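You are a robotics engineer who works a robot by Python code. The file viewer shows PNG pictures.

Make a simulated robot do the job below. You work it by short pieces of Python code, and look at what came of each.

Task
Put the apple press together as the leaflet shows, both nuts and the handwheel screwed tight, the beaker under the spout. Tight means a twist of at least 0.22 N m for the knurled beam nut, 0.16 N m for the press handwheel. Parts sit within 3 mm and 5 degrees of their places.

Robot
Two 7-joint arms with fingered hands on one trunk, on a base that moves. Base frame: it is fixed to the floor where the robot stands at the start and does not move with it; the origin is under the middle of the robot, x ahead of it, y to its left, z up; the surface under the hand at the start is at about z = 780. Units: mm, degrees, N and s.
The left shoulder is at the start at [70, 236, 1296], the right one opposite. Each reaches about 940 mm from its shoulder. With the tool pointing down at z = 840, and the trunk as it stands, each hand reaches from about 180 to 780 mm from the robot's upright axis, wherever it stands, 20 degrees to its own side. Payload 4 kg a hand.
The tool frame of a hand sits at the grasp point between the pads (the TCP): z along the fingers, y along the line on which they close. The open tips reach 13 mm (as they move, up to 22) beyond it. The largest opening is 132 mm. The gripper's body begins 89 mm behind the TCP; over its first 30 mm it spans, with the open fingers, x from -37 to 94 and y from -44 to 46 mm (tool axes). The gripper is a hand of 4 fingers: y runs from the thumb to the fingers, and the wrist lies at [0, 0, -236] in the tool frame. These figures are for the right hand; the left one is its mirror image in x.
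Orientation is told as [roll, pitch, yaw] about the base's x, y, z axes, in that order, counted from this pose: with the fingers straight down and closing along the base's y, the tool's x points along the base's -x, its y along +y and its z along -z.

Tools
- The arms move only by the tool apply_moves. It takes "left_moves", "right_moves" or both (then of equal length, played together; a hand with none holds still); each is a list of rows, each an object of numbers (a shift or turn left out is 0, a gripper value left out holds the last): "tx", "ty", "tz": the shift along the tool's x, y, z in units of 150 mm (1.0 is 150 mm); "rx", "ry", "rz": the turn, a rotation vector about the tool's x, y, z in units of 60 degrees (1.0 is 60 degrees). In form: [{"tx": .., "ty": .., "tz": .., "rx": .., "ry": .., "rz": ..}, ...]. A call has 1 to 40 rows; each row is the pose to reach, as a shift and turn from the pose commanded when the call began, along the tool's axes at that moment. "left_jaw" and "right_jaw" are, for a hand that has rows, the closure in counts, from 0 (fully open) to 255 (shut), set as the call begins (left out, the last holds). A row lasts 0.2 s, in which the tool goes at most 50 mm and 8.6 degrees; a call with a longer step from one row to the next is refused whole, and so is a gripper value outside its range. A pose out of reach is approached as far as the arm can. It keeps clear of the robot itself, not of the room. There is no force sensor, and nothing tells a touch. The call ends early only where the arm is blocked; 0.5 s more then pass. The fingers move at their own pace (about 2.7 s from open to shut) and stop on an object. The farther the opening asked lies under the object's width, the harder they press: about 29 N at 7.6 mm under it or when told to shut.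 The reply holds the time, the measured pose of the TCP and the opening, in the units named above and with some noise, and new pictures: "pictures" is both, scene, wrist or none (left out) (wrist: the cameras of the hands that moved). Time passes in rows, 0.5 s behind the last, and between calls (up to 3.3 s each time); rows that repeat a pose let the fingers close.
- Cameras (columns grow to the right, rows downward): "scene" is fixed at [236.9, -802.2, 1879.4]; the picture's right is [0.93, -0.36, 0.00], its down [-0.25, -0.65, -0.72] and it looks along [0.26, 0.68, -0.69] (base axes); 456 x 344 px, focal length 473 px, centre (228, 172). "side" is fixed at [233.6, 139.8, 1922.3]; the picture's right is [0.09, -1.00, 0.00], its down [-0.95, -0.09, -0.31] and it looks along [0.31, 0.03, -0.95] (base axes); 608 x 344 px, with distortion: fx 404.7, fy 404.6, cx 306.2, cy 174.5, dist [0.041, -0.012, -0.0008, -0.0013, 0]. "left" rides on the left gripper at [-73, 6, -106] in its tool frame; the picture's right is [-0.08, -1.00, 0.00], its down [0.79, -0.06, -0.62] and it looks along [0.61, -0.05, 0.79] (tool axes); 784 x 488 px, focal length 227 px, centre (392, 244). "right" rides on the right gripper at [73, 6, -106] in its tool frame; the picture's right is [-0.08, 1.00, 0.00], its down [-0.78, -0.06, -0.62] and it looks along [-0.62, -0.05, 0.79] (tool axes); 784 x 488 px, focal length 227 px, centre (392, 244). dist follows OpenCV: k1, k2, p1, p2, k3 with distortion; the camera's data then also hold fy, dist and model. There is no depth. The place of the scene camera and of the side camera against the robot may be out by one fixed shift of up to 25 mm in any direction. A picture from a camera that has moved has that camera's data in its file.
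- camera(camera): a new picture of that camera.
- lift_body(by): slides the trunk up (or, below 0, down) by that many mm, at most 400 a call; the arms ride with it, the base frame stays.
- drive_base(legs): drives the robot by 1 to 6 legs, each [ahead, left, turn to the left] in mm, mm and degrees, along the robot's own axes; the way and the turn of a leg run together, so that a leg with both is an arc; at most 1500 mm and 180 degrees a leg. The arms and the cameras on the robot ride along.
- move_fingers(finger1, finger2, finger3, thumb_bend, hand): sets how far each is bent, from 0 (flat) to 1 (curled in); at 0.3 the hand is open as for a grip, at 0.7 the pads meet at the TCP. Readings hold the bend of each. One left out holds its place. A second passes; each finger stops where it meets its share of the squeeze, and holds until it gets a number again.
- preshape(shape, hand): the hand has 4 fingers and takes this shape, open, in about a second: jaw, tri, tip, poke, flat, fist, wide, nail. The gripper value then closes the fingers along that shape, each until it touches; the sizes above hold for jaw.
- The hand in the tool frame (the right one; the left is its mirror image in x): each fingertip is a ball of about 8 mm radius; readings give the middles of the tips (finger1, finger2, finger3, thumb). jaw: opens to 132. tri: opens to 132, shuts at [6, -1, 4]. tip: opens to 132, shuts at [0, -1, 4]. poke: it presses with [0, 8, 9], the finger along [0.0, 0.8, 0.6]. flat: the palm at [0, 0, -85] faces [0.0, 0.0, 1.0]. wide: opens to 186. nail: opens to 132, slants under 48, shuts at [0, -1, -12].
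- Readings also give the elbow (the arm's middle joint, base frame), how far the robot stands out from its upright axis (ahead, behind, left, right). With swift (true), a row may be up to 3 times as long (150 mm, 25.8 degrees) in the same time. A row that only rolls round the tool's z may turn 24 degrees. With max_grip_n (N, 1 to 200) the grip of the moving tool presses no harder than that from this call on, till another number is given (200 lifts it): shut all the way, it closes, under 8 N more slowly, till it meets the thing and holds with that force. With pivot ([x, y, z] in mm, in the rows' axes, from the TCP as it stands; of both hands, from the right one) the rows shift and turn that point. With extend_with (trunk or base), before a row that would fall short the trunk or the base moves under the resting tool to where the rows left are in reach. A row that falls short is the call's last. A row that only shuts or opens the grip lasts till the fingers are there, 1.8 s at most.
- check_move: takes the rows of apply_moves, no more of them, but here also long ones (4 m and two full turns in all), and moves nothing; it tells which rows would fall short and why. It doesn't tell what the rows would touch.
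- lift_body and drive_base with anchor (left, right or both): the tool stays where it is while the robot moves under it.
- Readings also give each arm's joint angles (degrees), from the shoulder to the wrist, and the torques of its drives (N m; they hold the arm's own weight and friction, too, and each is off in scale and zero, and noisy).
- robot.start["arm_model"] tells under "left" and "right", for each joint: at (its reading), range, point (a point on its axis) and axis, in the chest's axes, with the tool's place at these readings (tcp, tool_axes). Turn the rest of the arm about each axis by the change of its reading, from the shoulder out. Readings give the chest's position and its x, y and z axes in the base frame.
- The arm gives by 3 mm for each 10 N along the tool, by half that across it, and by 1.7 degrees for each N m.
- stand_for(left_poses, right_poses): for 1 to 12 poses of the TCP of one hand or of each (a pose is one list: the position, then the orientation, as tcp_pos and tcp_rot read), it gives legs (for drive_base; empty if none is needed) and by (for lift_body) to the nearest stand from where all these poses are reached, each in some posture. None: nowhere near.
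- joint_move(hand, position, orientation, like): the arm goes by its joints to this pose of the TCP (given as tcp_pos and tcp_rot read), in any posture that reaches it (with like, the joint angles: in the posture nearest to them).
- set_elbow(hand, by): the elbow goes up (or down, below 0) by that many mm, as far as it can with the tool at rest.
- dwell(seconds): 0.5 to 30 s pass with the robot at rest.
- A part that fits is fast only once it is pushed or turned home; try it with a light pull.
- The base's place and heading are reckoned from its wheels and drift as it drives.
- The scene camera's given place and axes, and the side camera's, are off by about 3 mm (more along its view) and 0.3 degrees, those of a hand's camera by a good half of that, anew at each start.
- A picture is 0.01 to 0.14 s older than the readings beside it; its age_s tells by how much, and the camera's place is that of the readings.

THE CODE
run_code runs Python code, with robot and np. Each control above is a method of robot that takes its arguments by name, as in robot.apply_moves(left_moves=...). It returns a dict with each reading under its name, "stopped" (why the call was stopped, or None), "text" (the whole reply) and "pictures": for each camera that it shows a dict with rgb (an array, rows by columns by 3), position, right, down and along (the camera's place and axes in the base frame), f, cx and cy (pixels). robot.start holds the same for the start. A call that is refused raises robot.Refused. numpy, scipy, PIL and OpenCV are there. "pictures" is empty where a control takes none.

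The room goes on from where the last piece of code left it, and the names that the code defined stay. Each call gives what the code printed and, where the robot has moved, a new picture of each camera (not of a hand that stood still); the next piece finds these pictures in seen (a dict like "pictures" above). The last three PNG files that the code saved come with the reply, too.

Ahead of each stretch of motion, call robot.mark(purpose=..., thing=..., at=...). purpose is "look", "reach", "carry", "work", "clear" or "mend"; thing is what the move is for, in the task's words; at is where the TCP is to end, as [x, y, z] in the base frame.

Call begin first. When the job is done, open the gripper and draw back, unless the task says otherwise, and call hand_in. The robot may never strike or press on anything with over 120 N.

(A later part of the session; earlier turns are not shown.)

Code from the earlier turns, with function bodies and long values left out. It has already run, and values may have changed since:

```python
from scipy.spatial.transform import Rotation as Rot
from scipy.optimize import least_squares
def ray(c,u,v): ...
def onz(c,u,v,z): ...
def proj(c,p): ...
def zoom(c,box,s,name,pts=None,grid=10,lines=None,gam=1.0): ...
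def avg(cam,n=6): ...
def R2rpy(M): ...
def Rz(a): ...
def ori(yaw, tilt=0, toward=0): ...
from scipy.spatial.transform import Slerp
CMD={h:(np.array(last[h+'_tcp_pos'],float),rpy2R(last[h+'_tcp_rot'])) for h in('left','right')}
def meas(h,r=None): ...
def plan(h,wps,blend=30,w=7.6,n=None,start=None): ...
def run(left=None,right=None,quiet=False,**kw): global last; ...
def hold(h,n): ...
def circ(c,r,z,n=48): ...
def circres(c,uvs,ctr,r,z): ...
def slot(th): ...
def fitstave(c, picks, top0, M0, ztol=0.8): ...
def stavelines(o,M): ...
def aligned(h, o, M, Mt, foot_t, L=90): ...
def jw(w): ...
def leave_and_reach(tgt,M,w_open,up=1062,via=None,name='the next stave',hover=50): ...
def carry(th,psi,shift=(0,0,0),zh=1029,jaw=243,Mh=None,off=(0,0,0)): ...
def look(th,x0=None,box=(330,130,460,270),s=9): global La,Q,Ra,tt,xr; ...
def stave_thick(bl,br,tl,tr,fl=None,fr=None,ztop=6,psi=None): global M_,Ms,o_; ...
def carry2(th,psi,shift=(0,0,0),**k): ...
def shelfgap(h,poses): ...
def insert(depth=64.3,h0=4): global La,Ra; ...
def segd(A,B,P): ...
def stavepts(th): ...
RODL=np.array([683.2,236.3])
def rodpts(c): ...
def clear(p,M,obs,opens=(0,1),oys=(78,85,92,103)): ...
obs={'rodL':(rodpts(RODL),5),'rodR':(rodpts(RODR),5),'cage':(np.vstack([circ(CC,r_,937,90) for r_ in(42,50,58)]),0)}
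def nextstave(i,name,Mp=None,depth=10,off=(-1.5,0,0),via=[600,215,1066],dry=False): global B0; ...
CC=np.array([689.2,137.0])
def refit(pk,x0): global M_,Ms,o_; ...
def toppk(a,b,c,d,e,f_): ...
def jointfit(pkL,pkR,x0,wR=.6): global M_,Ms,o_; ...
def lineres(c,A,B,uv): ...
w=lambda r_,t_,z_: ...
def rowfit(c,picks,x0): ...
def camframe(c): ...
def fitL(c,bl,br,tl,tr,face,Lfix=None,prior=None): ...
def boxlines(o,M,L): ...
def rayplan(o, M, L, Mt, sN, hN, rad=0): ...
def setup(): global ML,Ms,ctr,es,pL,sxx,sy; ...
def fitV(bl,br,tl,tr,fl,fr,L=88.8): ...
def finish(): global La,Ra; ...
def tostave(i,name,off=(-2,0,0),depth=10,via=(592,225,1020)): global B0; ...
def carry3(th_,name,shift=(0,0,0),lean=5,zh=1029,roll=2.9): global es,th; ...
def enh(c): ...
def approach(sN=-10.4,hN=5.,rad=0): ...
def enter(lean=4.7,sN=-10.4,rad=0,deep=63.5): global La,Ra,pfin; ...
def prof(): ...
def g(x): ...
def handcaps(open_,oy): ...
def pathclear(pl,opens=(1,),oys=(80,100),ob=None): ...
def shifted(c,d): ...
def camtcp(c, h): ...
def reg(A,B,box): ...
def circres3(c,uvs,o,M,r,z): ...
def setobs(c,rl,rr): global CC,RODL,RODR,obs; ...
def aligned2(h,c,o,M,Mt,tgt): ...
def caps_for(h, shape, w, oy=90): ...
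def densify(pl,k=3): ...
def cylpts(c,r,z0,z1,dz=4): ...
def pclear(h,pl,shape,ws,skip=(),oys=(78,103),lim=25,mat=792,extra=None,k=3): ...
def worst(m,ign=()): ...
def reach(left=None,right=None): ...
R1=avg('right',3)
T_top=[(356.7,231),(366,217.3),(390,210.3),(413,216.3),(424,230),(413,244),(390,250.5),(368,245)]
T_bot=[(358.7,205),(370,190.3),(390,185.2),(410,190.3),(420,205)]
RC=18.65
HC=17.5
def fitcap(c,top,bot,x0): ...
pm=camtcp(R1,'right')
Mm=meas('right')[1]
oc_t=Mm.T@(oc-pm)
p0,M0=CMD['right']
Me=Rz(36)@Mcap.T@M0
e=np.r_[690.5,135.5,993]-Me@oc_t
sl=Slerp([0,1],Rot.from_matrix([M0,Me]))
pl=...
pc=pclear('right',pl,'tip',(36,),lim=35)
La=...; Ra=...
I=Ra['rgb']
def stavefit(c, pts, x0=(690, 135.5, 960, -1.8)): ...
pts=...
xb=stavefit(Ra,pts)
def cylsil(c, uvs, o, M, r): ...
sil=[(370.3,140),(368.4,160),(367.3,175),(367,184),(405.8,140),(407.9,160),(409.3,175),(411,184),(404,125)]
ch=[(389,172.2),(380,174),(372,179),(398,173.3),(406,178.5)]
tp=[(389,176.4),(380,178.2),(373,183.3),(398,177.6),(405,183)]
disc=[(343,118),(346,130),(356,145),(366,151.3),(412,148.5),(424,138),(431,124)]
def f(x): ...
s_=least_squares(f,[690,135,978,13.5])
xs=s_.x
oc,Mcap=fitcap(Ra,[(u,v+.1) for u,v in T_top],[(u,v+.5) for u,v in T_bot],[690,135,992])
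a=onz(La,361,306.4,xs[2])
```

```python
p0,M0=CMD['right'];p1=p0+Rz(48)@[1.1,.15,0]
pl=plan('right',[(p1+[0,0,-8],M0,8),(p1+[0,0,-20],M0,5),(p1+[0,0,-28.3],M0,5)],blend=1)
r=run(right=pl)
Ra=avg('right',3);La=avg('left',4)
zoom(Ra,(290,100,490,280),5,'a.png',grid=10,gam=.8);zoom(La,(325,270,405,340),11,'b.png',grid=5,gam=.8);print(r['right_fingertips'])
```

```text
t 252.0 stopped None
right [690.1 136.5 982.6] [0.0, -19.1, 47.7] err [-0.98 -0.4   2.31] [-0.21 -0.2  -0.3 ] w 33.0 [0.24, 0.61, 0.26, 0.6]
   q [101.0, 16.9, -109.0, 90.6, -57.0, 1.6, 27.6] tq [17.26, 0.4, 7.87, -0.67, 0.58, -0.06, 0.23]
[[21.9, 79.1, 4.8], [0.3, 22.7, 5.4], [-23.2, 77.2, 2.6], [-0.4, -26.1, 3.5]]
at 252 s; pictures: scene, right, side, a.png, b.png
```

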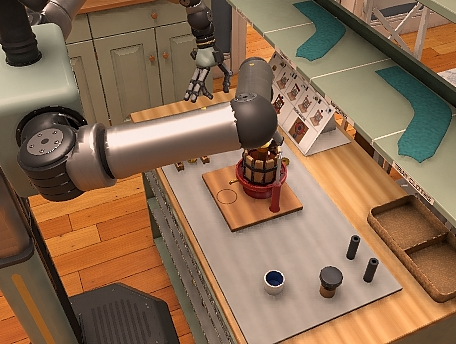

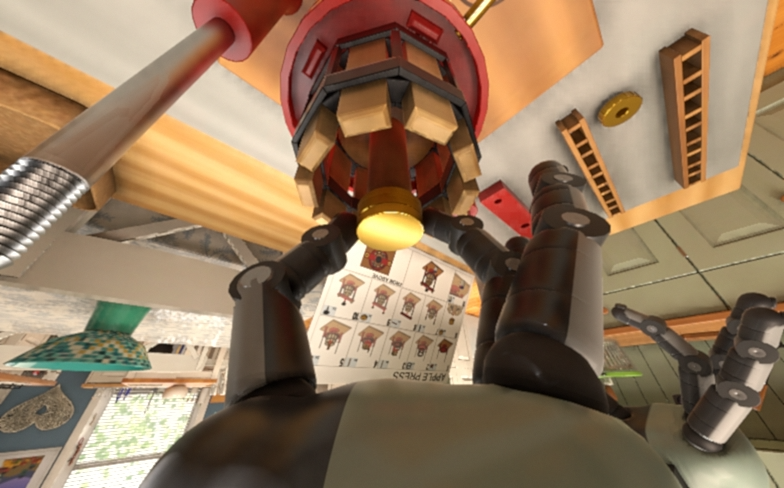

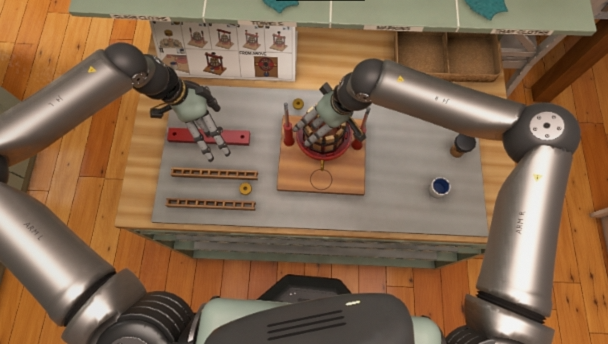

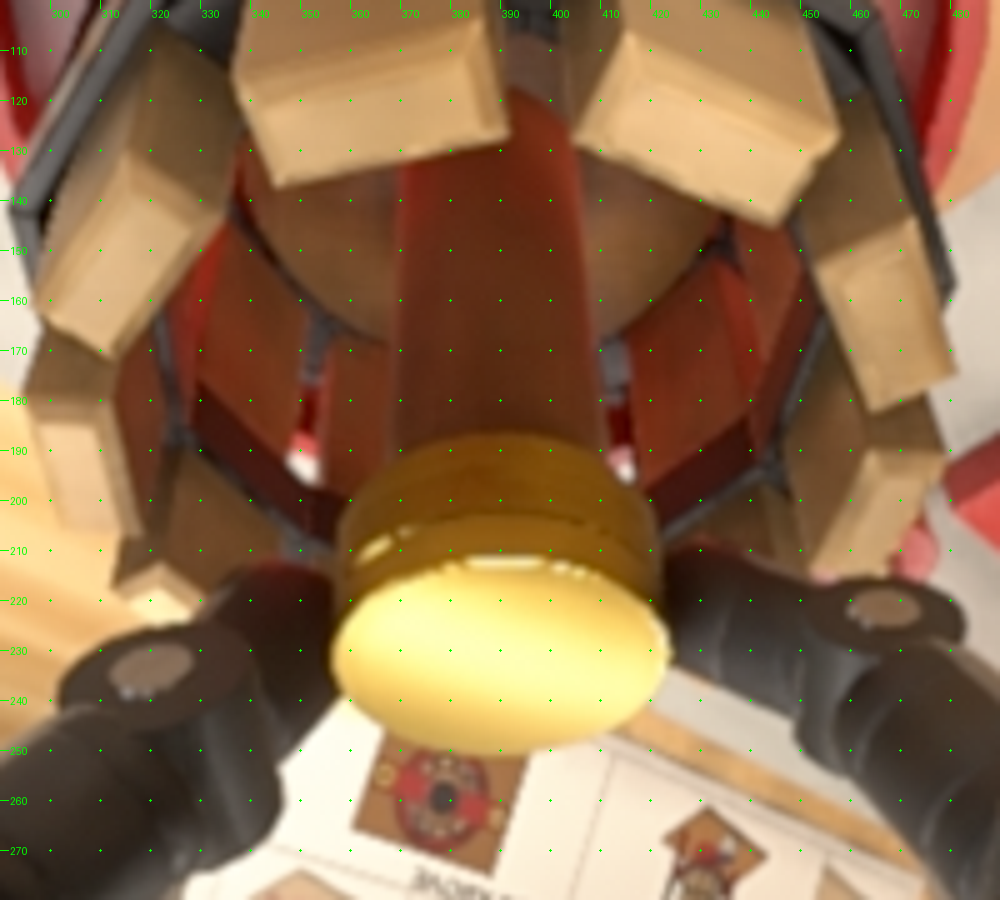

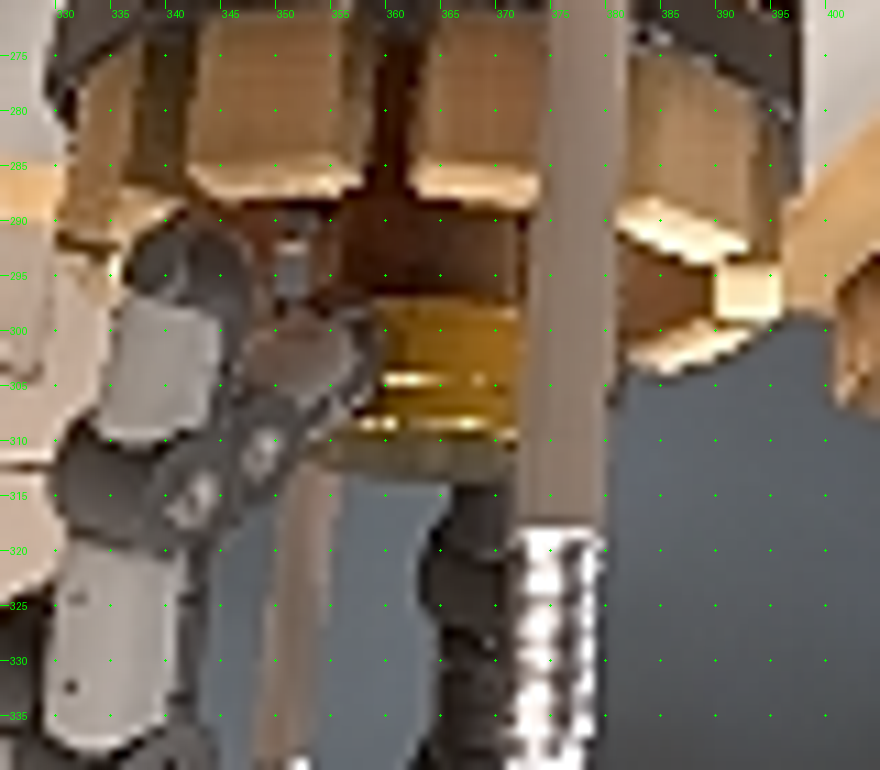

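```python
obs['stem']=(np.vstack([cylpts(CC,14,950,970),cylpts(CC,18.7,969,987)]),0)
p0,M0=CMD['right'];Msl=ori(40,22,40)
SL1=np.array([824.0,-187.5,870.]);ts=SL1+[0,0,-14]-Msl@[0,-.7,4.4];pres=ts+[-10,-8,48]
pl=hold('right',2)+plan('right',[(p0+[0,0,22],M0,12),(p0+[-3,-8,70],M0),([712,30,1085],M0),([775,-120,985],Msl),(pres,Msl,25)],blend=30)
pc=pclear('right',pl[3:],'tip',(46,),lim=35);print(len(pl),pc)
print(pclear('right',[(ts,Msl)],'tip',(46,),lim=45))
if worst(pc,('stem',))>10 and reach(right=pl):
    robot.mark(purpose="reach",thing="first black sleeve",at=ts.round().tolist())
    r=run(right=pl,right_jaw=jw(46))
    Rb=avg('right',3);La=avg('left',4)
    zoom(Rb,(330,70,470,260),5,'a.png',grid=10,gam=.6);zoom(La,(325,270,405,340),11,'b.png',grid=5,gam=.8)
```

```text
19 {'s-51': (29.0, 'th_0', 0.0), 's-15': (29.9, 'th_0', 0.0), 'stem': (8.2, 'th_0', 0.0), 's93': (34.7, 'f2_0', 0.0), 's129': (30.0, 'f2_0', 0.0), 's165': (30.3, 'f23_0', 0.0), 'rodR': (-2.1, 'f-23_0', 6.7), 'slv1': (30.0, 'th_0', 15.0)}
{'slv1': (10.9, 'th_0', 0.0), 'slv2': (24.2, 'th_1', 0.0), 'shelf': (41.9, 'ball', 0.0)}
at 252 s; pictures: none, as the robot has not moved
```

```python
pl=hold('right',2)+plan('right',[(p0+[0,0,22],M0,12),(p0+[-3,-8,80],M0),([705,30,1082],M0),([755,-85,1070],Msl),(pres+[-22,-8,60],Msl),(pres,Msl,25)],blend=30)
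pc=pclear('right',pl[3:],'tip',(46,),lim=35);print(len(pl),pc)
if worst(pc,('stem',))>10 and reach(right=pl):
    robot.mark(purpose="reach",thing="first black sleeve",at=ts.round().tolist())
    r=run(right=pl,right_jaw=jw(46))
    Rb=avg('right',3);La=avg('left',4)
    zoom(Rb,(330,70,470,260),5,'a.png',grid=10,gam=.6);zoom(La,(325,270,405,340),11,'b.png',grid=5,gam=.8)
```

```text
19 {'s-51': (29.5, 'th_0', 0.0), 's-15': (30.3, 'th_0', 0.0), 'stem': (8.5, 'th_0', 0.0), 's129': (30.4, 'f2_0', 0.0), 's165': (30.6, 'f23_0', 0.0), 'rodR': (25.8, 'f2_0', 5.3), 'slv1': (30.0, 'th_0', 15.0)}
t 257.9 stopped None
right [ 811.2 -194.7  909.2] [-0.1, -21.9, 40.2] err [-1.09  1.32  1.12] [-0.14  0.02  0.16] w 46.6 [0.02, 0.56, 0.01, 0.56]
   q [93.7, 39.2, -118.5, 63.0, -44.8, 18.2, -7.8] tq [18.78, -1.63, 6.86, -1.01, 0.83, 0.24, 0.18]
at 258 s; pictures: scene, right, side, a.png, b.png
```

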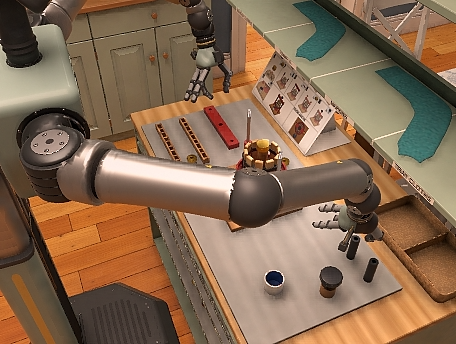

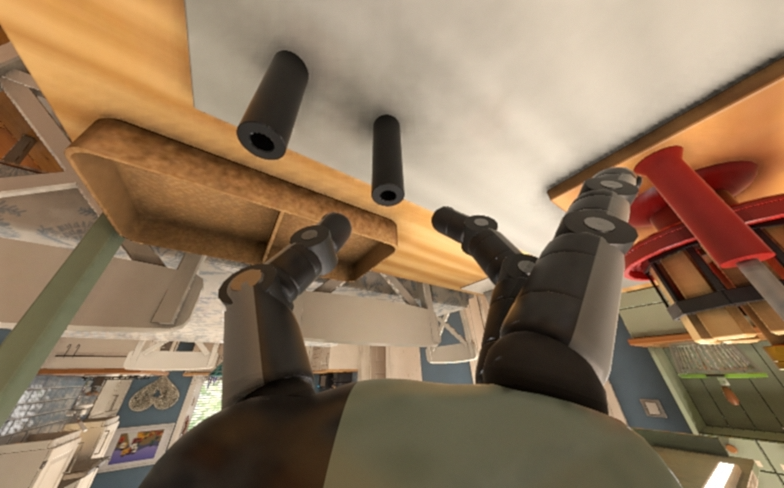

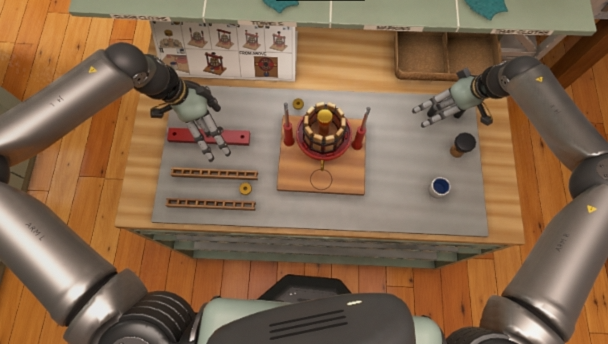

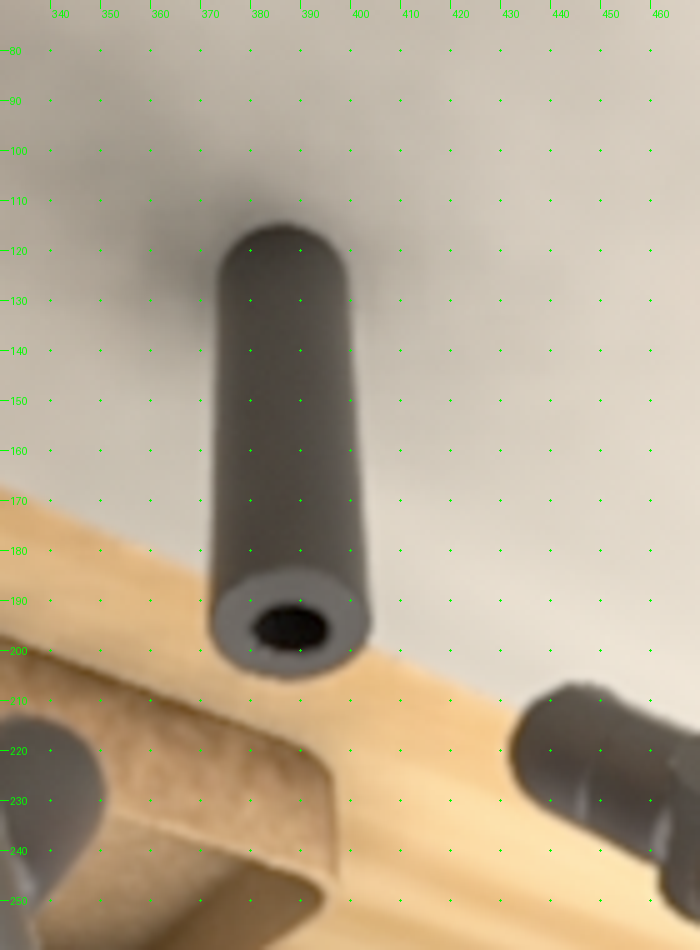

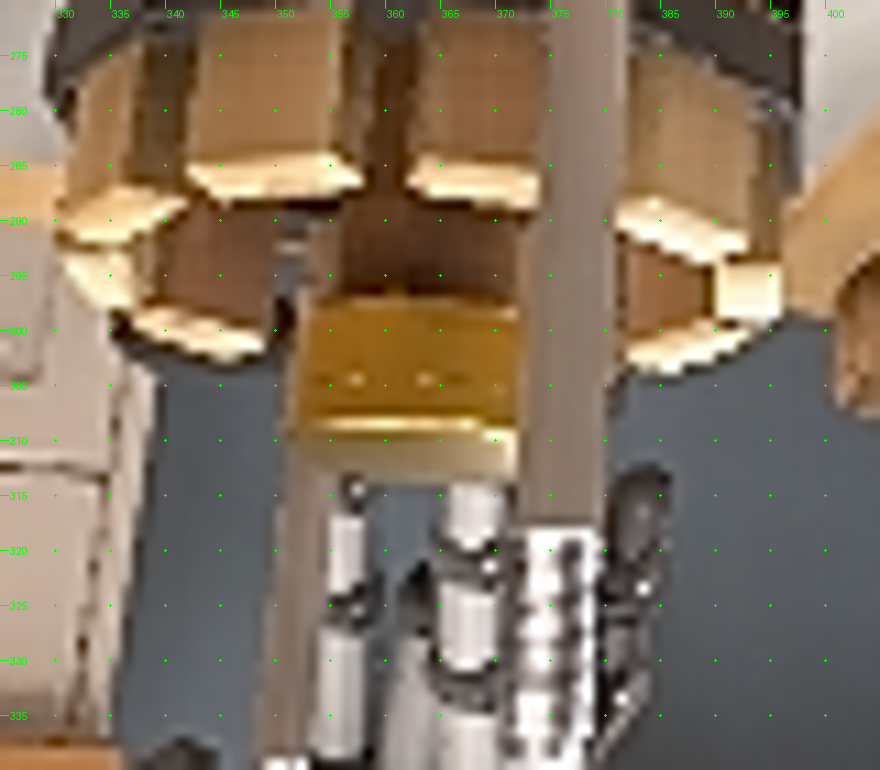

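```python
zoom(Rb,(365,105,410,212),9,'a.png',grid=5,gam=.55)
zoom(Rb,(230,42,315,165),8,'b.png',grid=10,gam=.55)
zoom(R1,(0,80,170,290),4,'c.png',grid=10,gam=.55)
```

```text
at 258 s; pictures: a.png, b.png, c.png
```

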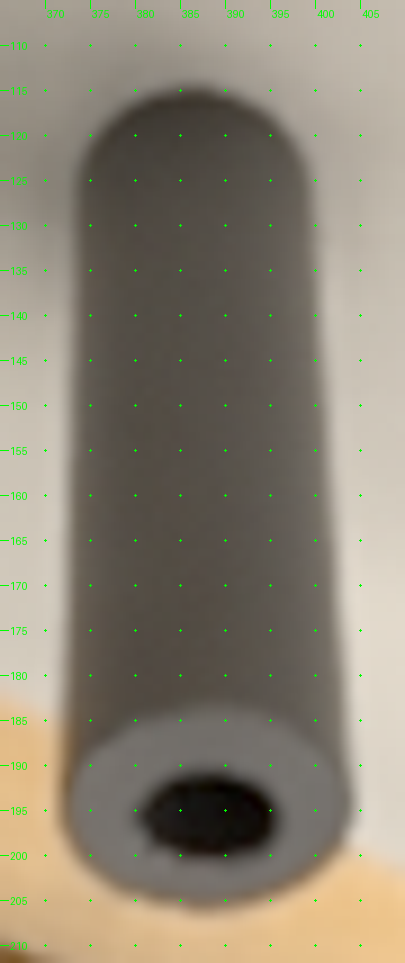

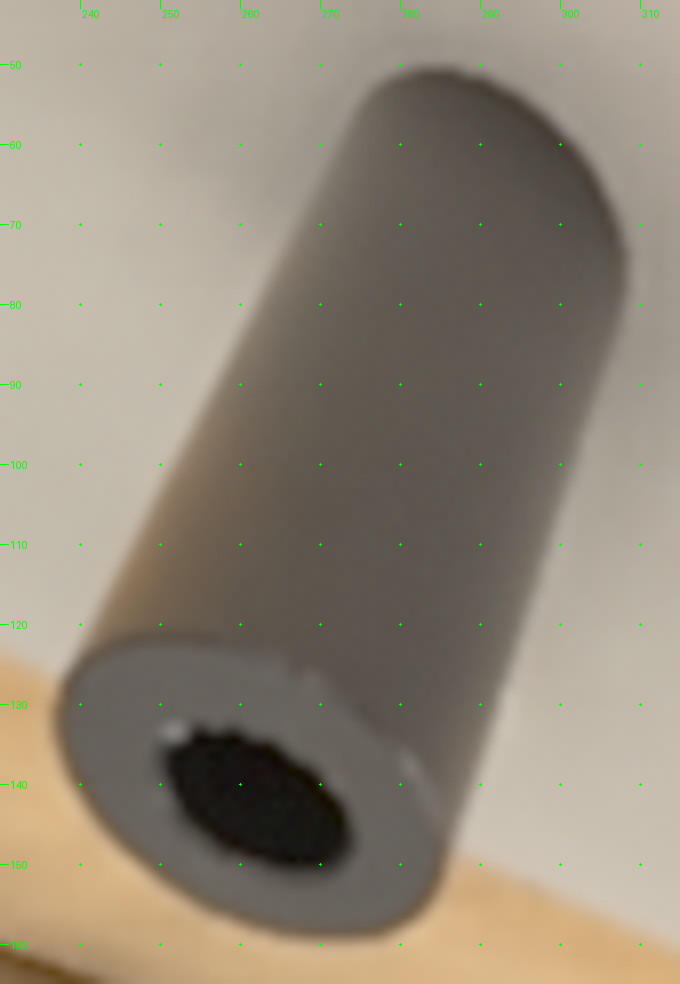

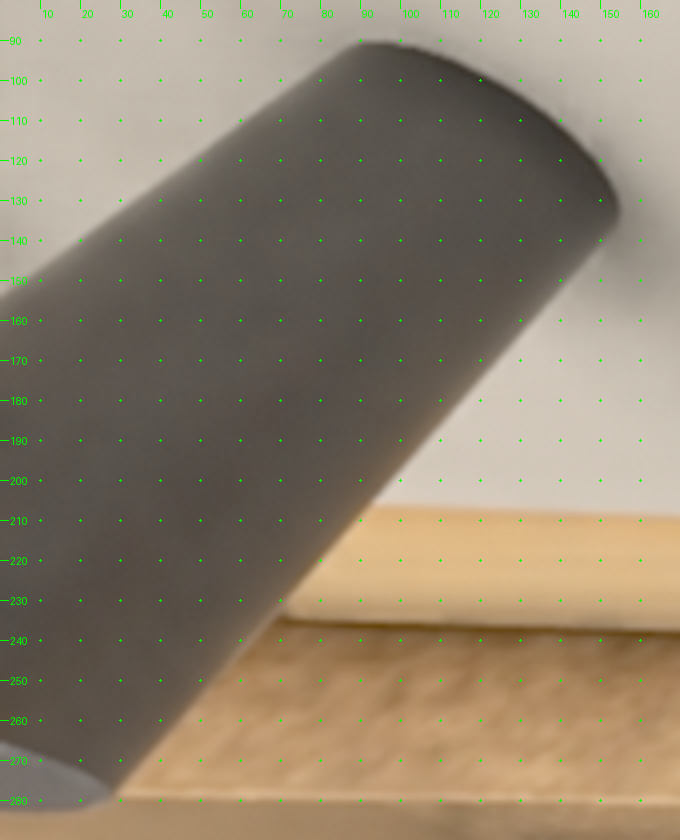

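```python
a_top=[(371.7,195),(377,186),(388,183),(399,186),(404.3,194),(399,203.3),(388,206.2),(377,203.5)];a_bot=[(373.8,124),(378,117.3),(386,114.3),(394,117),(399.2,124)]
a_hole=[(380.3,195.7),(388,190.8),(396,195.7),(388,200.3)]
b_top=[(236.5,131),(242,122),(252,121),(268,125.5),(281,137),(285.8,148),(281,157.7),(270,159.5),(255,155),(243,144.5)];b_bot=[(276,54),(284,50.2),(295,54),(304,64),(308.5,76)]
b_hole=[(250,137),(260,133.5),(274.2,147),(267,151),(255,146.5)]
c_bot=[(88,91.5),(96,90),(120,98),(140,111),(155.3,132)];c_sil=[(30,133),(60,111),(130,163),(100,197.5),(60,243)];c_top=[(0,265.5),(15,271),(28.5,279),(12,283)]
def f(x):
    c1,c2=x[:2],x[2:4];z0,L,R,ri=x[4:8];e=shifted(R1,x[8:14])
    return np.r_[circres(Rb,a_top,c1,R,z0+L),circres(Rb,a_bot,c1,R,z0),circres(Rb,a_hole,c1,ri,z0+L),circres(Rb,b_top,c2,R,z0+L),circres(Rb,b_bot,c2,R,z0),circres(Rb,b_hole,c2,ri,z0+L),
        .5*circres(e,c_bot,c1,R,z0),.5*cylsil(e,c_sil,np.r_[c1,z0],np.eye(3),R),.5*circres(e,c_top,c1,R,z0+L),x[8:11]/4,x[11:14]/.8]
s_=least_squares(f,np.r_[824,-188,826,-268,790,80,11,5.5,np.zeros(6)]);print(s_.x,np.sqrt(np.mean(s_.fun**2)));SLV=s_.x[:8]
print(s_.fun.round(1))
print(camtcp(Rb,'right')-CMD['right'][0])
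```

```text
[ 825.55 -186.64  829.37 -266.52  790.74   78.35   11.7     5.59    1.14   -0.25   -0.29    0.1    -0.09    0.08] 0.3198335521428108
[-0.2  0.3  0.4  0.1 -0.3  0.1  0.1  0.2 -0.3  0.   0.3 -0.2 -0.1 -0.1 -0.9  0.  -0.4  0.2  0.8 -0.1  0.1 -0.3 -0.1  0.1 -0.3 -0.3 -1.  -0.3  0.2 -0.  -0.4  0.3  0.3 -0.8  0.6  0.1  0.4 -0.1  0.2
 -0.1 -0.1  0.2  0.1  0.1 -0.2 -0.1 -0.1  0.2 -0.   0.1  0.3  0.3 -0.1 -0.1  0.1 -0.1  0.1]
[ 0.53  1.83 -0.19]
at 258 s; pictures: none, as the robot has not moved
```

```python
dl=CMD['right'][0]-camtcp(Rb,'right');dl=dl*.7
ts=np.r_[SLV[:2],SLV[4]+SLV[5]-14]+dl-Msl@[0,-.7,4.4]
pl=plan('right',[(ts+[-3,-2,22],Msl,20),(ts,Msl,12)],blend=8)
r=run(right=pl,right_jaw=jw(40))
R1=avg('right',3)
zoom(R1,(330,110,460,270),6,'a.png',grid=10,gam=.55);print(r['right_fingertips'])
```

```text
t 259.3 stopped None
right [ 821.4 -188.7  860.2] [-0.1, -21.9, 40.2] err [-2.06 -0.25  0.9 ] [-0.14  0.02  0.16] w 39.4 [0.02, 0.58, 0.01, 0.58]
   q [87.3, 34.4, -118.5, 54.7, -40.8, 19.5, -9.0] tq [20.0, -0.52, 6.84, -2.08, 0.87, 0.02, 0.17]
[[23.0, 100.7, -10.9], [-0.3, 28.6, 5.3], [-22.9, 100.9, -11.0], [-0.4, -30.2, 3.9]]
at 259 s; pictures: scene, right, side, a.png
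```

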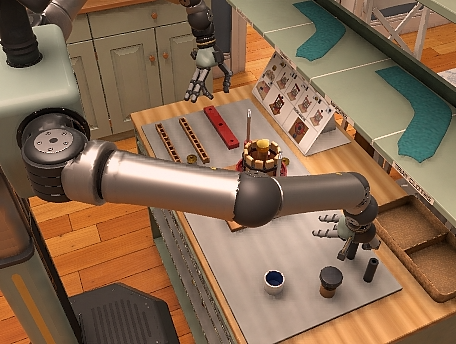

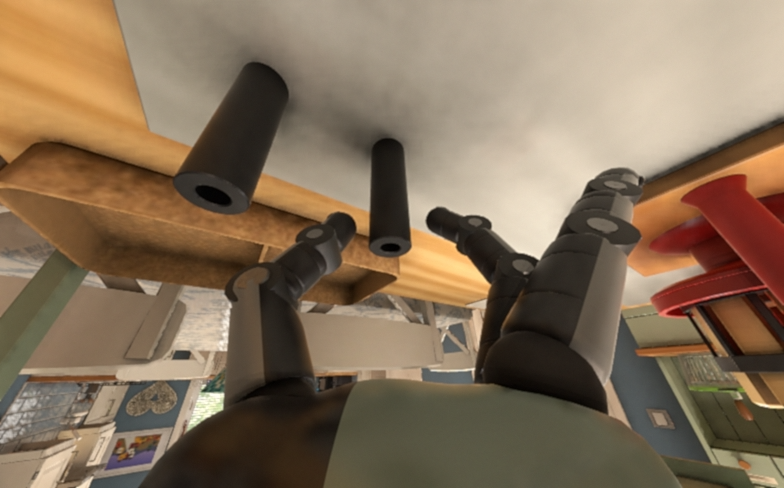

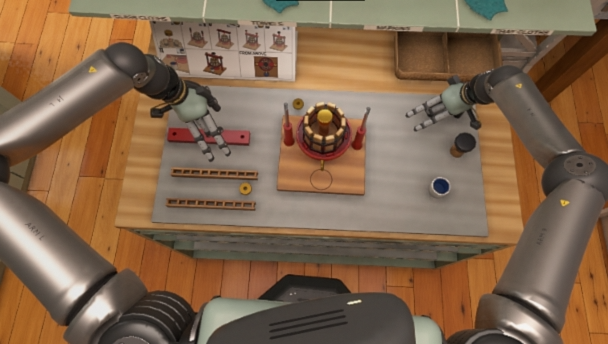

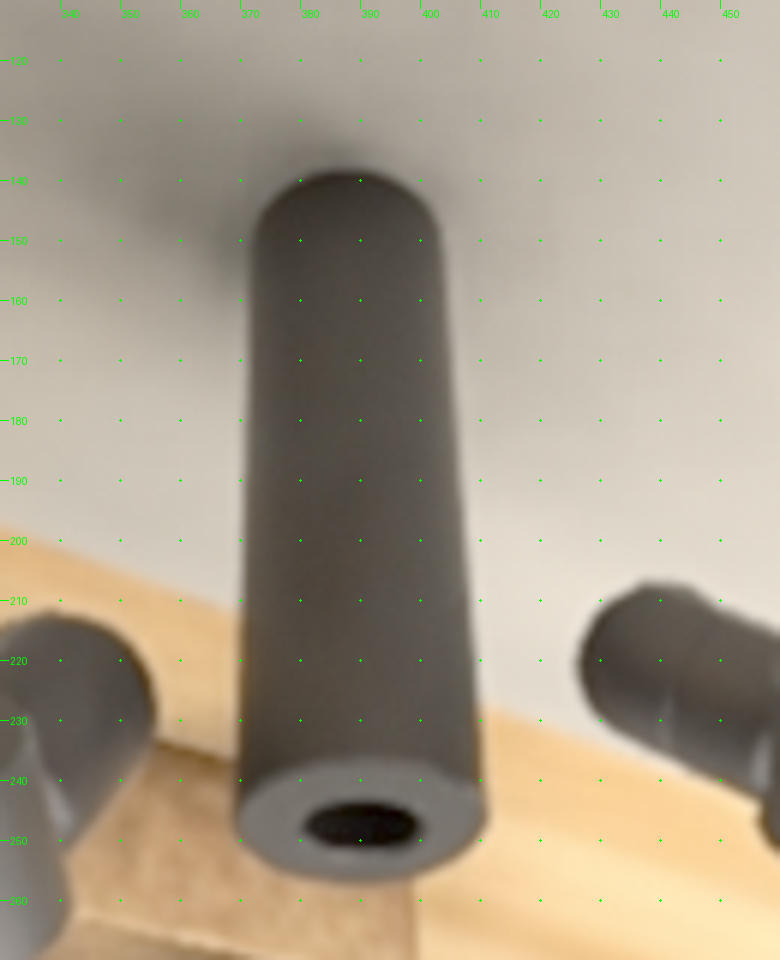

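```python
RSL,LSL=11.7,78.4
def fitsleeve(c,top,bot,x0,sil=(),lean=True):
    def f(x):
        M=Rot.from_rotvec(np.radians([x[3],x[4],0])).as_matrix();o=x[:3]
        return np.r_[circres3(c,top,o,M,RSL,LSL),circres3(c,bot,o,M,RSL,0),cylsil(c,sil,o,M,RSL),x[3:]/(3 if lean else .05)]
    s_=least_squares(f,np.r_[x0,0,0]);x=s_.x;print('sleeve',x,np.sqrt(np.mean(s_.fun**2)))
    return x[:3],Rot.from_rotvec(np.radians([x[3],x[4],0])).as_matrix()
top=[(369,247),(376,238.8),(390,235.7),(404,238.8),(411.6,246),(404,254.7),(390,257.5),(376,254.8)];bot=[(372.3,149),(378,140.7),(388,138),(398,140.8),(403.6,149)]
os_,Msv=fitsleeve(R1,top,bot,[825,-187,791],lean=False)
pm=camtcp(R1,'right');Mm=meas('right')[1];tips=pm+Mm@[0,-.7,4.6];rel=Rz(-40)@(tips-os_);print('tips rel',rel)
p0=CMD['right'][0]-Rz(40)@[rel[0],rel[1],0]
os_t=Mm.T@(os_-(pm-Rz(40)@[rel[0],rel[1],0]))
Me=Rz(20)@Msl
e=np.r_[RODL,1037+11]-Me@os_t
sl=Slerp([0,1],Rot.from_matrix([Msl,Me]))
pl=plan('right',[(p0+[0,0,22],Msl,14),([790,-140,1000],Msl),([745,-30,1135],sl(.4).as_matrix()),([700,170,1138],Me),(e+[0,0,12],Me),(e,Me,12)],blend=35,start=(p0,Msl))
pc=pclear('right',pl,'tip',(22,),lim=35,skip=('slv1',));print(len(pl),pc,e)
def carried(pl,o_t,M_t,r,L,skip=()):
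    out={}
    for p,M in densify(pl):
        a=p+M@o_t;b=a+M@M_t@[0,0,L]
        for k,(P,r0) in obs.items():
            if k in skip: continue
            # flat-ended cylinder
            ax=(b-a)/L;t=(P-a)@ax;rad=np.linalg.norm(P-a-np.outer(t,ax),axis=1)
            d=np.hypot(np.maximum(rad-r-r0,0),np.maximum(np.maximum(-t,t-L),0)).min()
            if d<out.get(k,30): out[k]=round(float(d),1)
    return out
cc=carried(pl,os_t,Mm.T,RSL,LSL,skip=('slv1',));print(cc)
print('seat',pclear('right',[(e-[0,0,131],Me)],'tip',(22,40),lim=25,skip=('rodL',)))
if worst(pc)>12 and min(cc.values())>8 and reach(right=pl):
    r=run(right=[(p0,Msl)]*3,right_jaw=jw(15),max_grip_n=15);print(r['right_fingertips'])
    if 17<r['right_width']<26:
        del obs['slv1']
        robot.mark(purpose="carry",thing="first black sleeve onto the left rod",at=(e-[0,0,131]).round().tolist())
        r=run(right=pl+[pl[-1]])
        Ra=avg('right',3);La=avg('left',4)
        zoom(Ra,(340,70,440,270),6,'a.png',grid=10,gam=.55);zoom(La,(345,305,405,400),11,'b.png',grid=5,gam=.8);print(r['right_fingertips'])
```

```text
sleeve [ 823.28 -187.52  792.32    0.      0.  ] 0.29326866548347885
tips rel [ 0.33  0.24 63.61]
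19 {'slv2': (32.4, 'th_1', 0.0), 'shelf': (29.9, 'palm', 5.3)} [ 685.77  234.21 1115.87]
{'rodL': 11.0}
seat {}
t 261.2 stopped None
right [ 821.3 -188.6  860.2] [-0.1, -21.9, 40.2] err [-2.06  0.24  0.9 ] [-0.14  0.02  0.16] w 19.8 [0.14, 0.65, 0.23, 0.64]
   q [87.3, 34.5, -118.5, 54.7, -40.8, 19.4, -8.9] tq [20.74, -0.21, 6.89, -1.94, 0.83, 0.07, 0.28]
[[22.9, 89.2, -1.9], [-0.1, 17.1, 5.2], [-22.8, 81.2, 2.7], [-0.3, -18.3, 3.2]]
t 266.0 stopped None
right [ 683.3  234.3 1116.5] [0.0, -21.9, 59.7] err [-2.47  0.09  0.63] [-0.09  0.05 -0.3 ] w 19.8 [0.19, 0.65, 0.26, 0.64]
   q [112.0, 6.3, -102.1, 81.5, -61.8, 15.9, 21.8] tq [17.88, 2.37, 8.32, -2.33, 0.89, -0.22, 0.32]
[[23.0, 82.7, 2.1], [-0.1, 17.1, 5.2], [-23.4, 78.6, 2.5], [-0.3, -18.3, 3.2]]
at 266 s; pictures: scene, right, side, a.png, b.png
```

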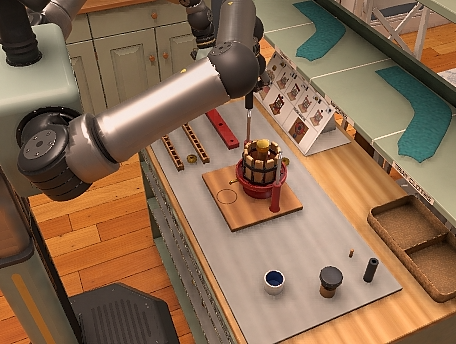

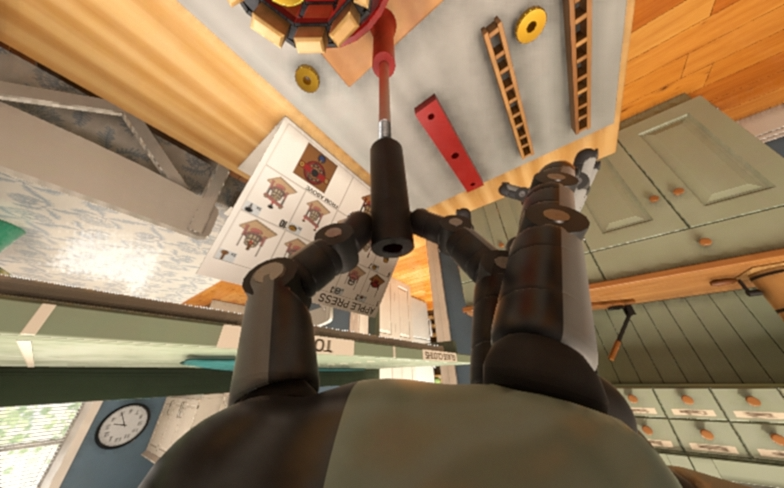

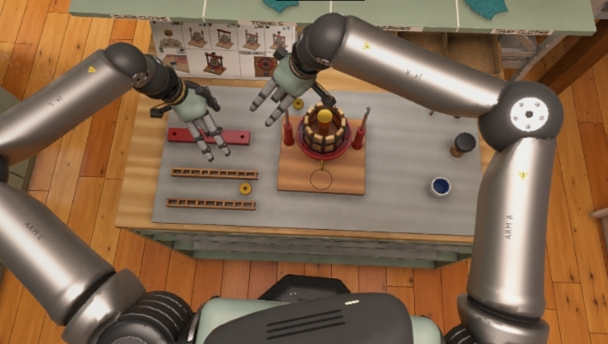

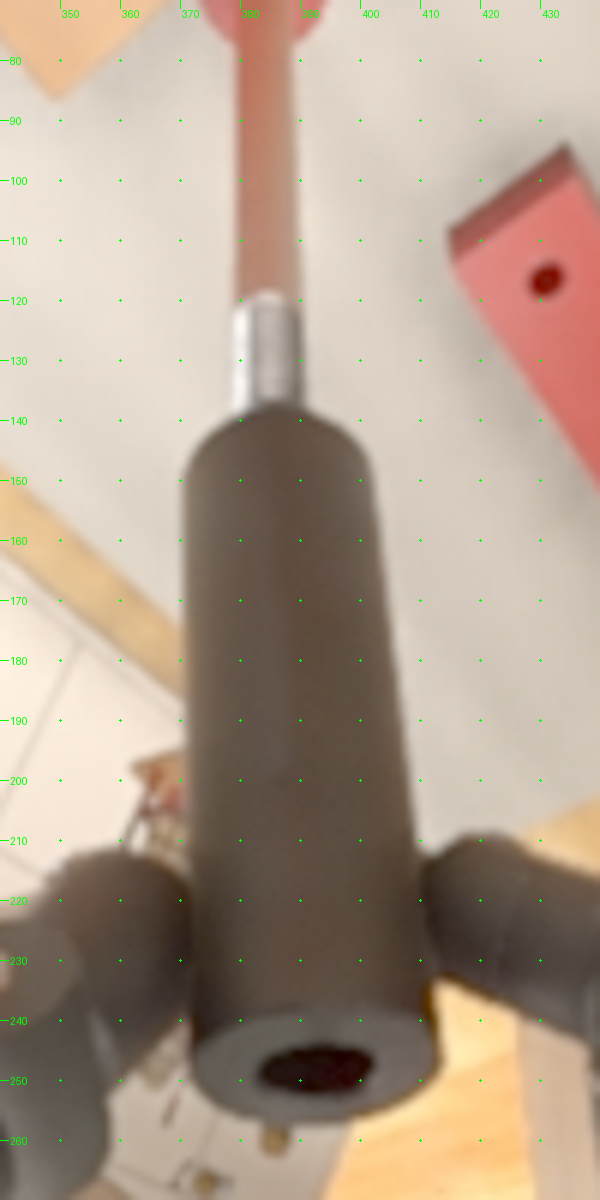

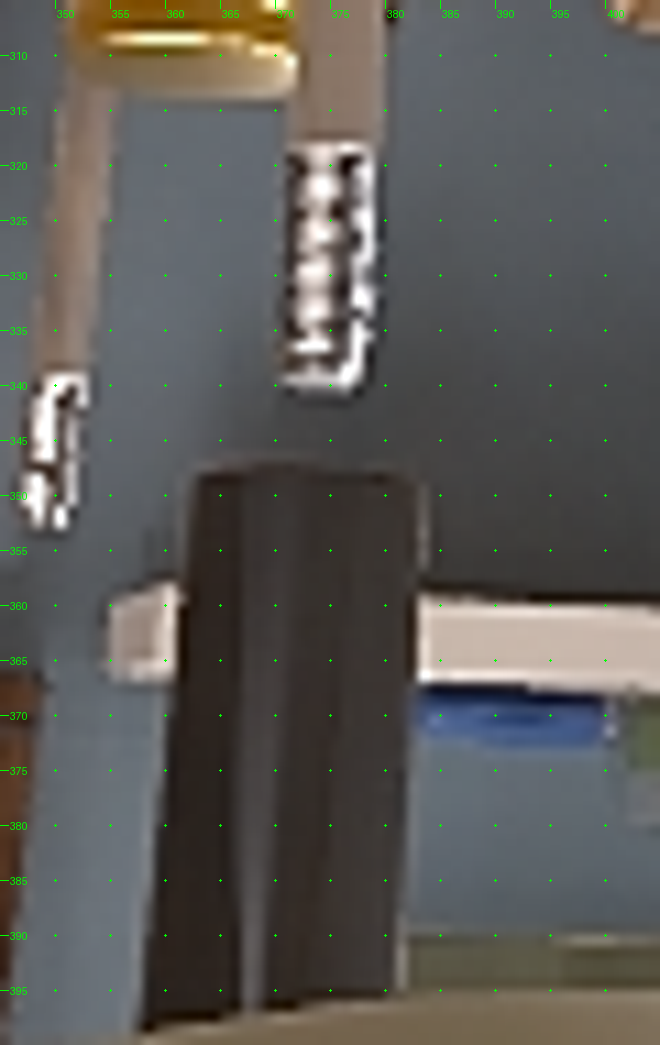

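```python
def sleeverod(Rp,Lp,rod0):
    def f(x,full=False):
        M=Rot.from_rotvec(np.radians([x[3],x[4],0])).as_matrix();o=x[:3];rd=x[5:8];tl=x[8];l=shifted(La,np.r_[x[9:12],0,0,0]);I3=np.eye(3)
        parts=[circres3(Ra,Rp['top'],o,M,RSL,LSL),circres3(Ra,Rp['bot'],o,M,RSL,0),cylsil(Ra,Rp['sil'],o,M,RSL),cylsil(Ra,Rp['rod'],rd,I3,x[12]),circres(Ra,Rp['th'],rd[:2],5,rd[2]-tl),
            cylsil(l,Lp['sil'],o,M,RSL+x[13]),circres3(l,Lp['bot'],o,M,RSL,0),cylsil(l,Lp['rod'],rd,I3,x[12]),circres(l,Lp['tip'],rd[:2],3.9,rd[2]),circres(l,Lp['th'],rd[:2],5,rd[2]-tl),
            x[9:12]/8,[(x[12]-5)/.3,x[13]/.5,(rd[2]-1036)/8]]
        return parts if full else np.concatenate(parts)
    s_=least_squares(f,np.r_[rod0,1046,0,0,rod0,1036,22,0,0,0,5,0]);x=s_.x
    cov=np.linalg.inv(s_.jac.T@s_.jac)*.3**2;J=np.zeros((3,len(x)));J[:,:3]=np.eye(3);J[:,5:8]=-np.eye(3)
    print(x,'rms %.2f'%np.sqrt(np.mean(s_.fun**2)));print([np.round(p,1).tolist() for p in f(x,True)])
    print('sleeve foot - rod tip',x[:3]-x[5:8],'+-',np.sqrt(np.diag(J@cov@J.T)))
    return x[:3],Rot.from_rotvec(np.radians([x[3],x[4],0])).as_matrix(),x[5:8]
Rp=dict(top=[(371.7,248),(392,237.3),(414,246),(392,257.5),(378,240.7),(405,239.7),(378,255),(406,254)],bot=[(370.5,150),(376,140.5),(386,136.7),(396,139.7),(402,148)],sil=[(371,180),(405.7,180)],
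        rod=[(379.2,90),(389.3,90),(378.8,115),(390.2,115),(378.7,132),(391,132)],th=[(384.5,118.3)])
Lp=dict(sil=[(362.3,350),(383.2,351),(360.2,372),(382.5,375),(358.5,392),(381.2,392)],bot=[(372,347)],rod=[(371.2,315),(379.8,315),(370.2,337),(378.8,337)],tip=[(374.3,340.3)],th=[(375.5,317.7)])
os_,Msv,rd=sleeverod(Rp,Lp,RODL)
```

```text
[ 687.05  235.04 1047.15   -2.28   -0.28  687.88  234.73 1040.66   25.93   -1.19    1.68   -0.08    4.88   -0.02] rms 0.33
[[-0.2, 0.3, 0.3, 0.3, 0.3, -0.9, -0.1, -0.2], [-0.3, -0.0, 0.4, -0.2, -0.5], [-0.4, -0.5], [-0.6, -0.1, -0.2, -0.3, -0.1, -0.2], [0.4], [-0.1, 0.0, 0.2, 0.2, 0.2, -0.5], [-0.4], [0.2, 0.2, -0.3, 0.4], [0.1], [0.3], [-0.1, 0.2, -0.0], [-0.4, -0.0, 0.6]]
sleeve foot - rod tip [-0.82  0.31  6.48] +- [0.16 0.24 0.43]
at 266 s; pictures: none, as the robot has not moved
```

```python
p1,M1=aligned2('right',Ra,os_,Msv,np.eye(3),rd+[0,0,3.5])
print(p1-CMD['right'][0])
r=run(right=plan('right',[(p1,M1,6),(p1+[0,0,-14],M1,5)],blend=.5))
Ra=avg('right',3);La=avg('left',4)
zoom(Ra,(340,70,440,270),5,'a.png',grid=10,gam=.55);zoom(La,(345,305,405,400),10,'b.png',grid=5,gam=.8);print(r['right_fingertips'])
```

```text
[ 1.15 -3.04 -3.01]
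t 267.5 stopped None
right [ 684.7  230.9 1097.7] [1.2, -23.5, 59.3] err [-2.22 -0.27 -1.16] [-0.43 -0.07 -0.24] w 19.8 [0.19, 0.65, 0.26, 0.64]
   q [109.4, 8.7, -102.1, 83.7, -59.3, 13.5, 21.7] tq [18.57, 0.85, 8.48, -2.62, 0.94, -0.04, 0.36]
[[23.0, 82.7, 2.1], [-0.1, 17.1, 5.2], [-23.4, 78.6, 2.5], [-0.3, -18.3, 3.2]]
at 267 s; pictures: scene, right, side, a.png, b.png
```

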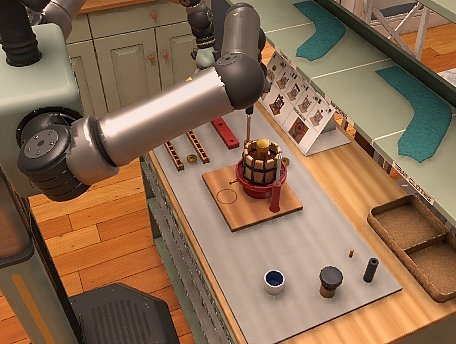

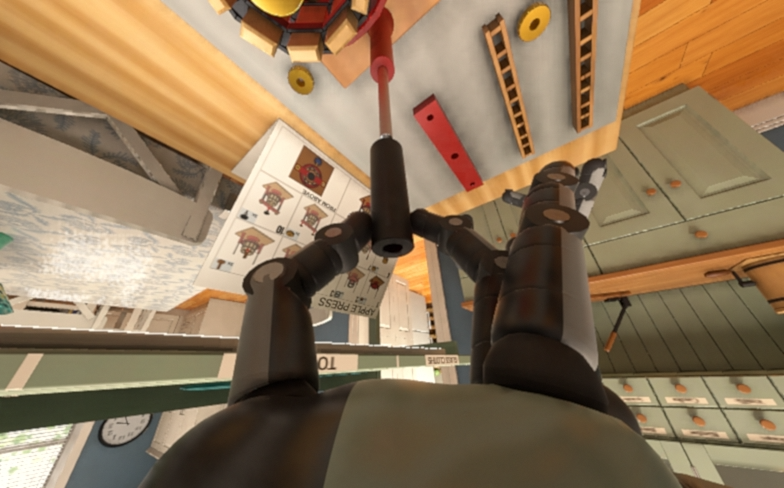

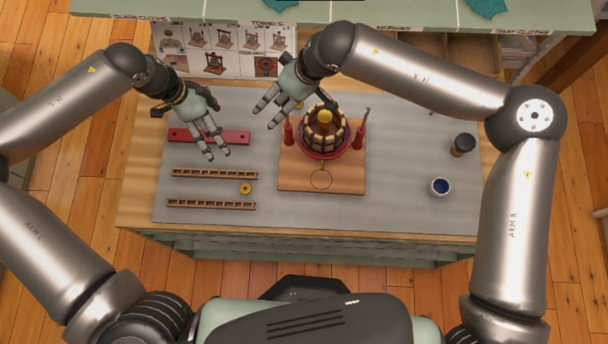

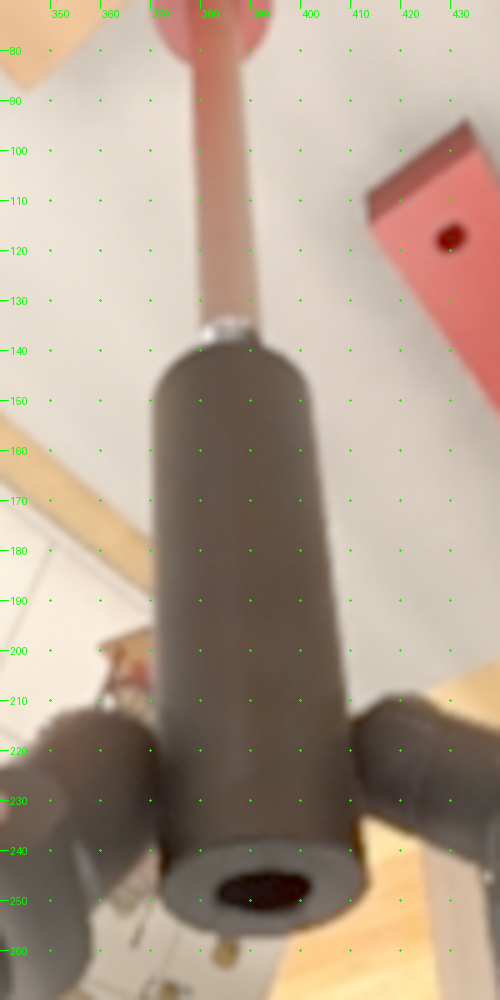

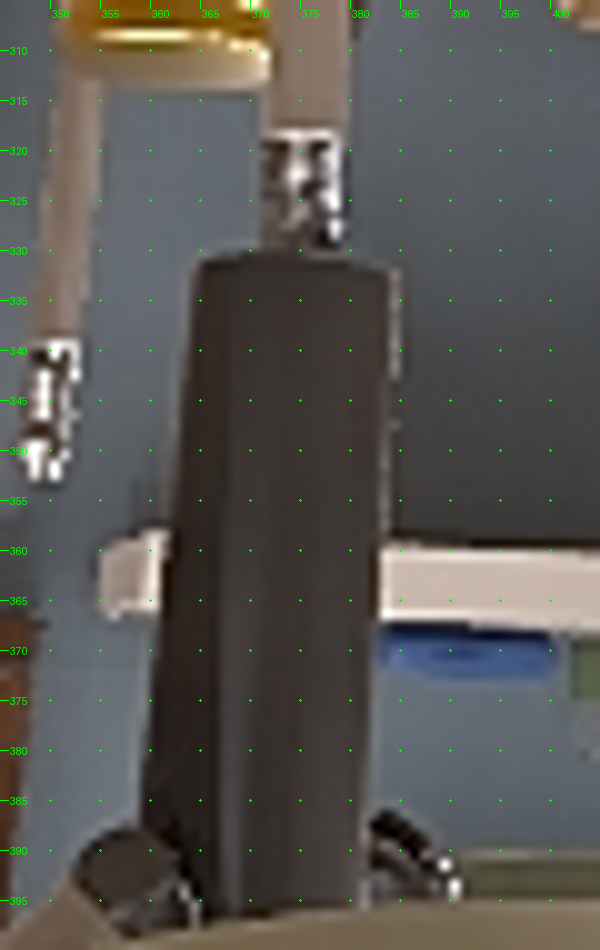

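```python
p0,M0=CMD['right']
pl=plan('right',[(p0+[0,0,-40],M0,16),(p0+[0,0,-98],M0,22),(p0+[0,0,-108],M0,8)],blend=1)
pc=pclear('right',pl,'tip',(22,40),lim=30,skip=('rodL',));print(pc)
if worst(pc)>10:
    r=run(right=pl)
    Ra=avg('right',3);La=avg('left',4)
    zoom(La,(325,220,415,345),8,'b.png',grid=5,gam=.8);print(r['right_fingertips'])
```

```text
{}
t 269.4 stopped None
right [684.6 230.9 991.5] [1.2, -23.6, 59.3] err [-2.32 -0.27  0.64] [-0.35 -0.13 -0.24] w 19.7 [0.19, 0.65, 0.26, 0.64]
   q [99.8, 7.8, -107.9, 83.4, -51.4, 5.1, 19.5] tq [18.18, 0.99, 7.66, -0.72, 0.61, 0.28, 0.23]
[[23.0, 82.7, 2.1], [-0.1, 17.1, 5.2], [-23.4, 78.6, 2.5], [-0.3, -18.3, 3.2]]
at 269 s; pictures: scene, right, side, b.png
```

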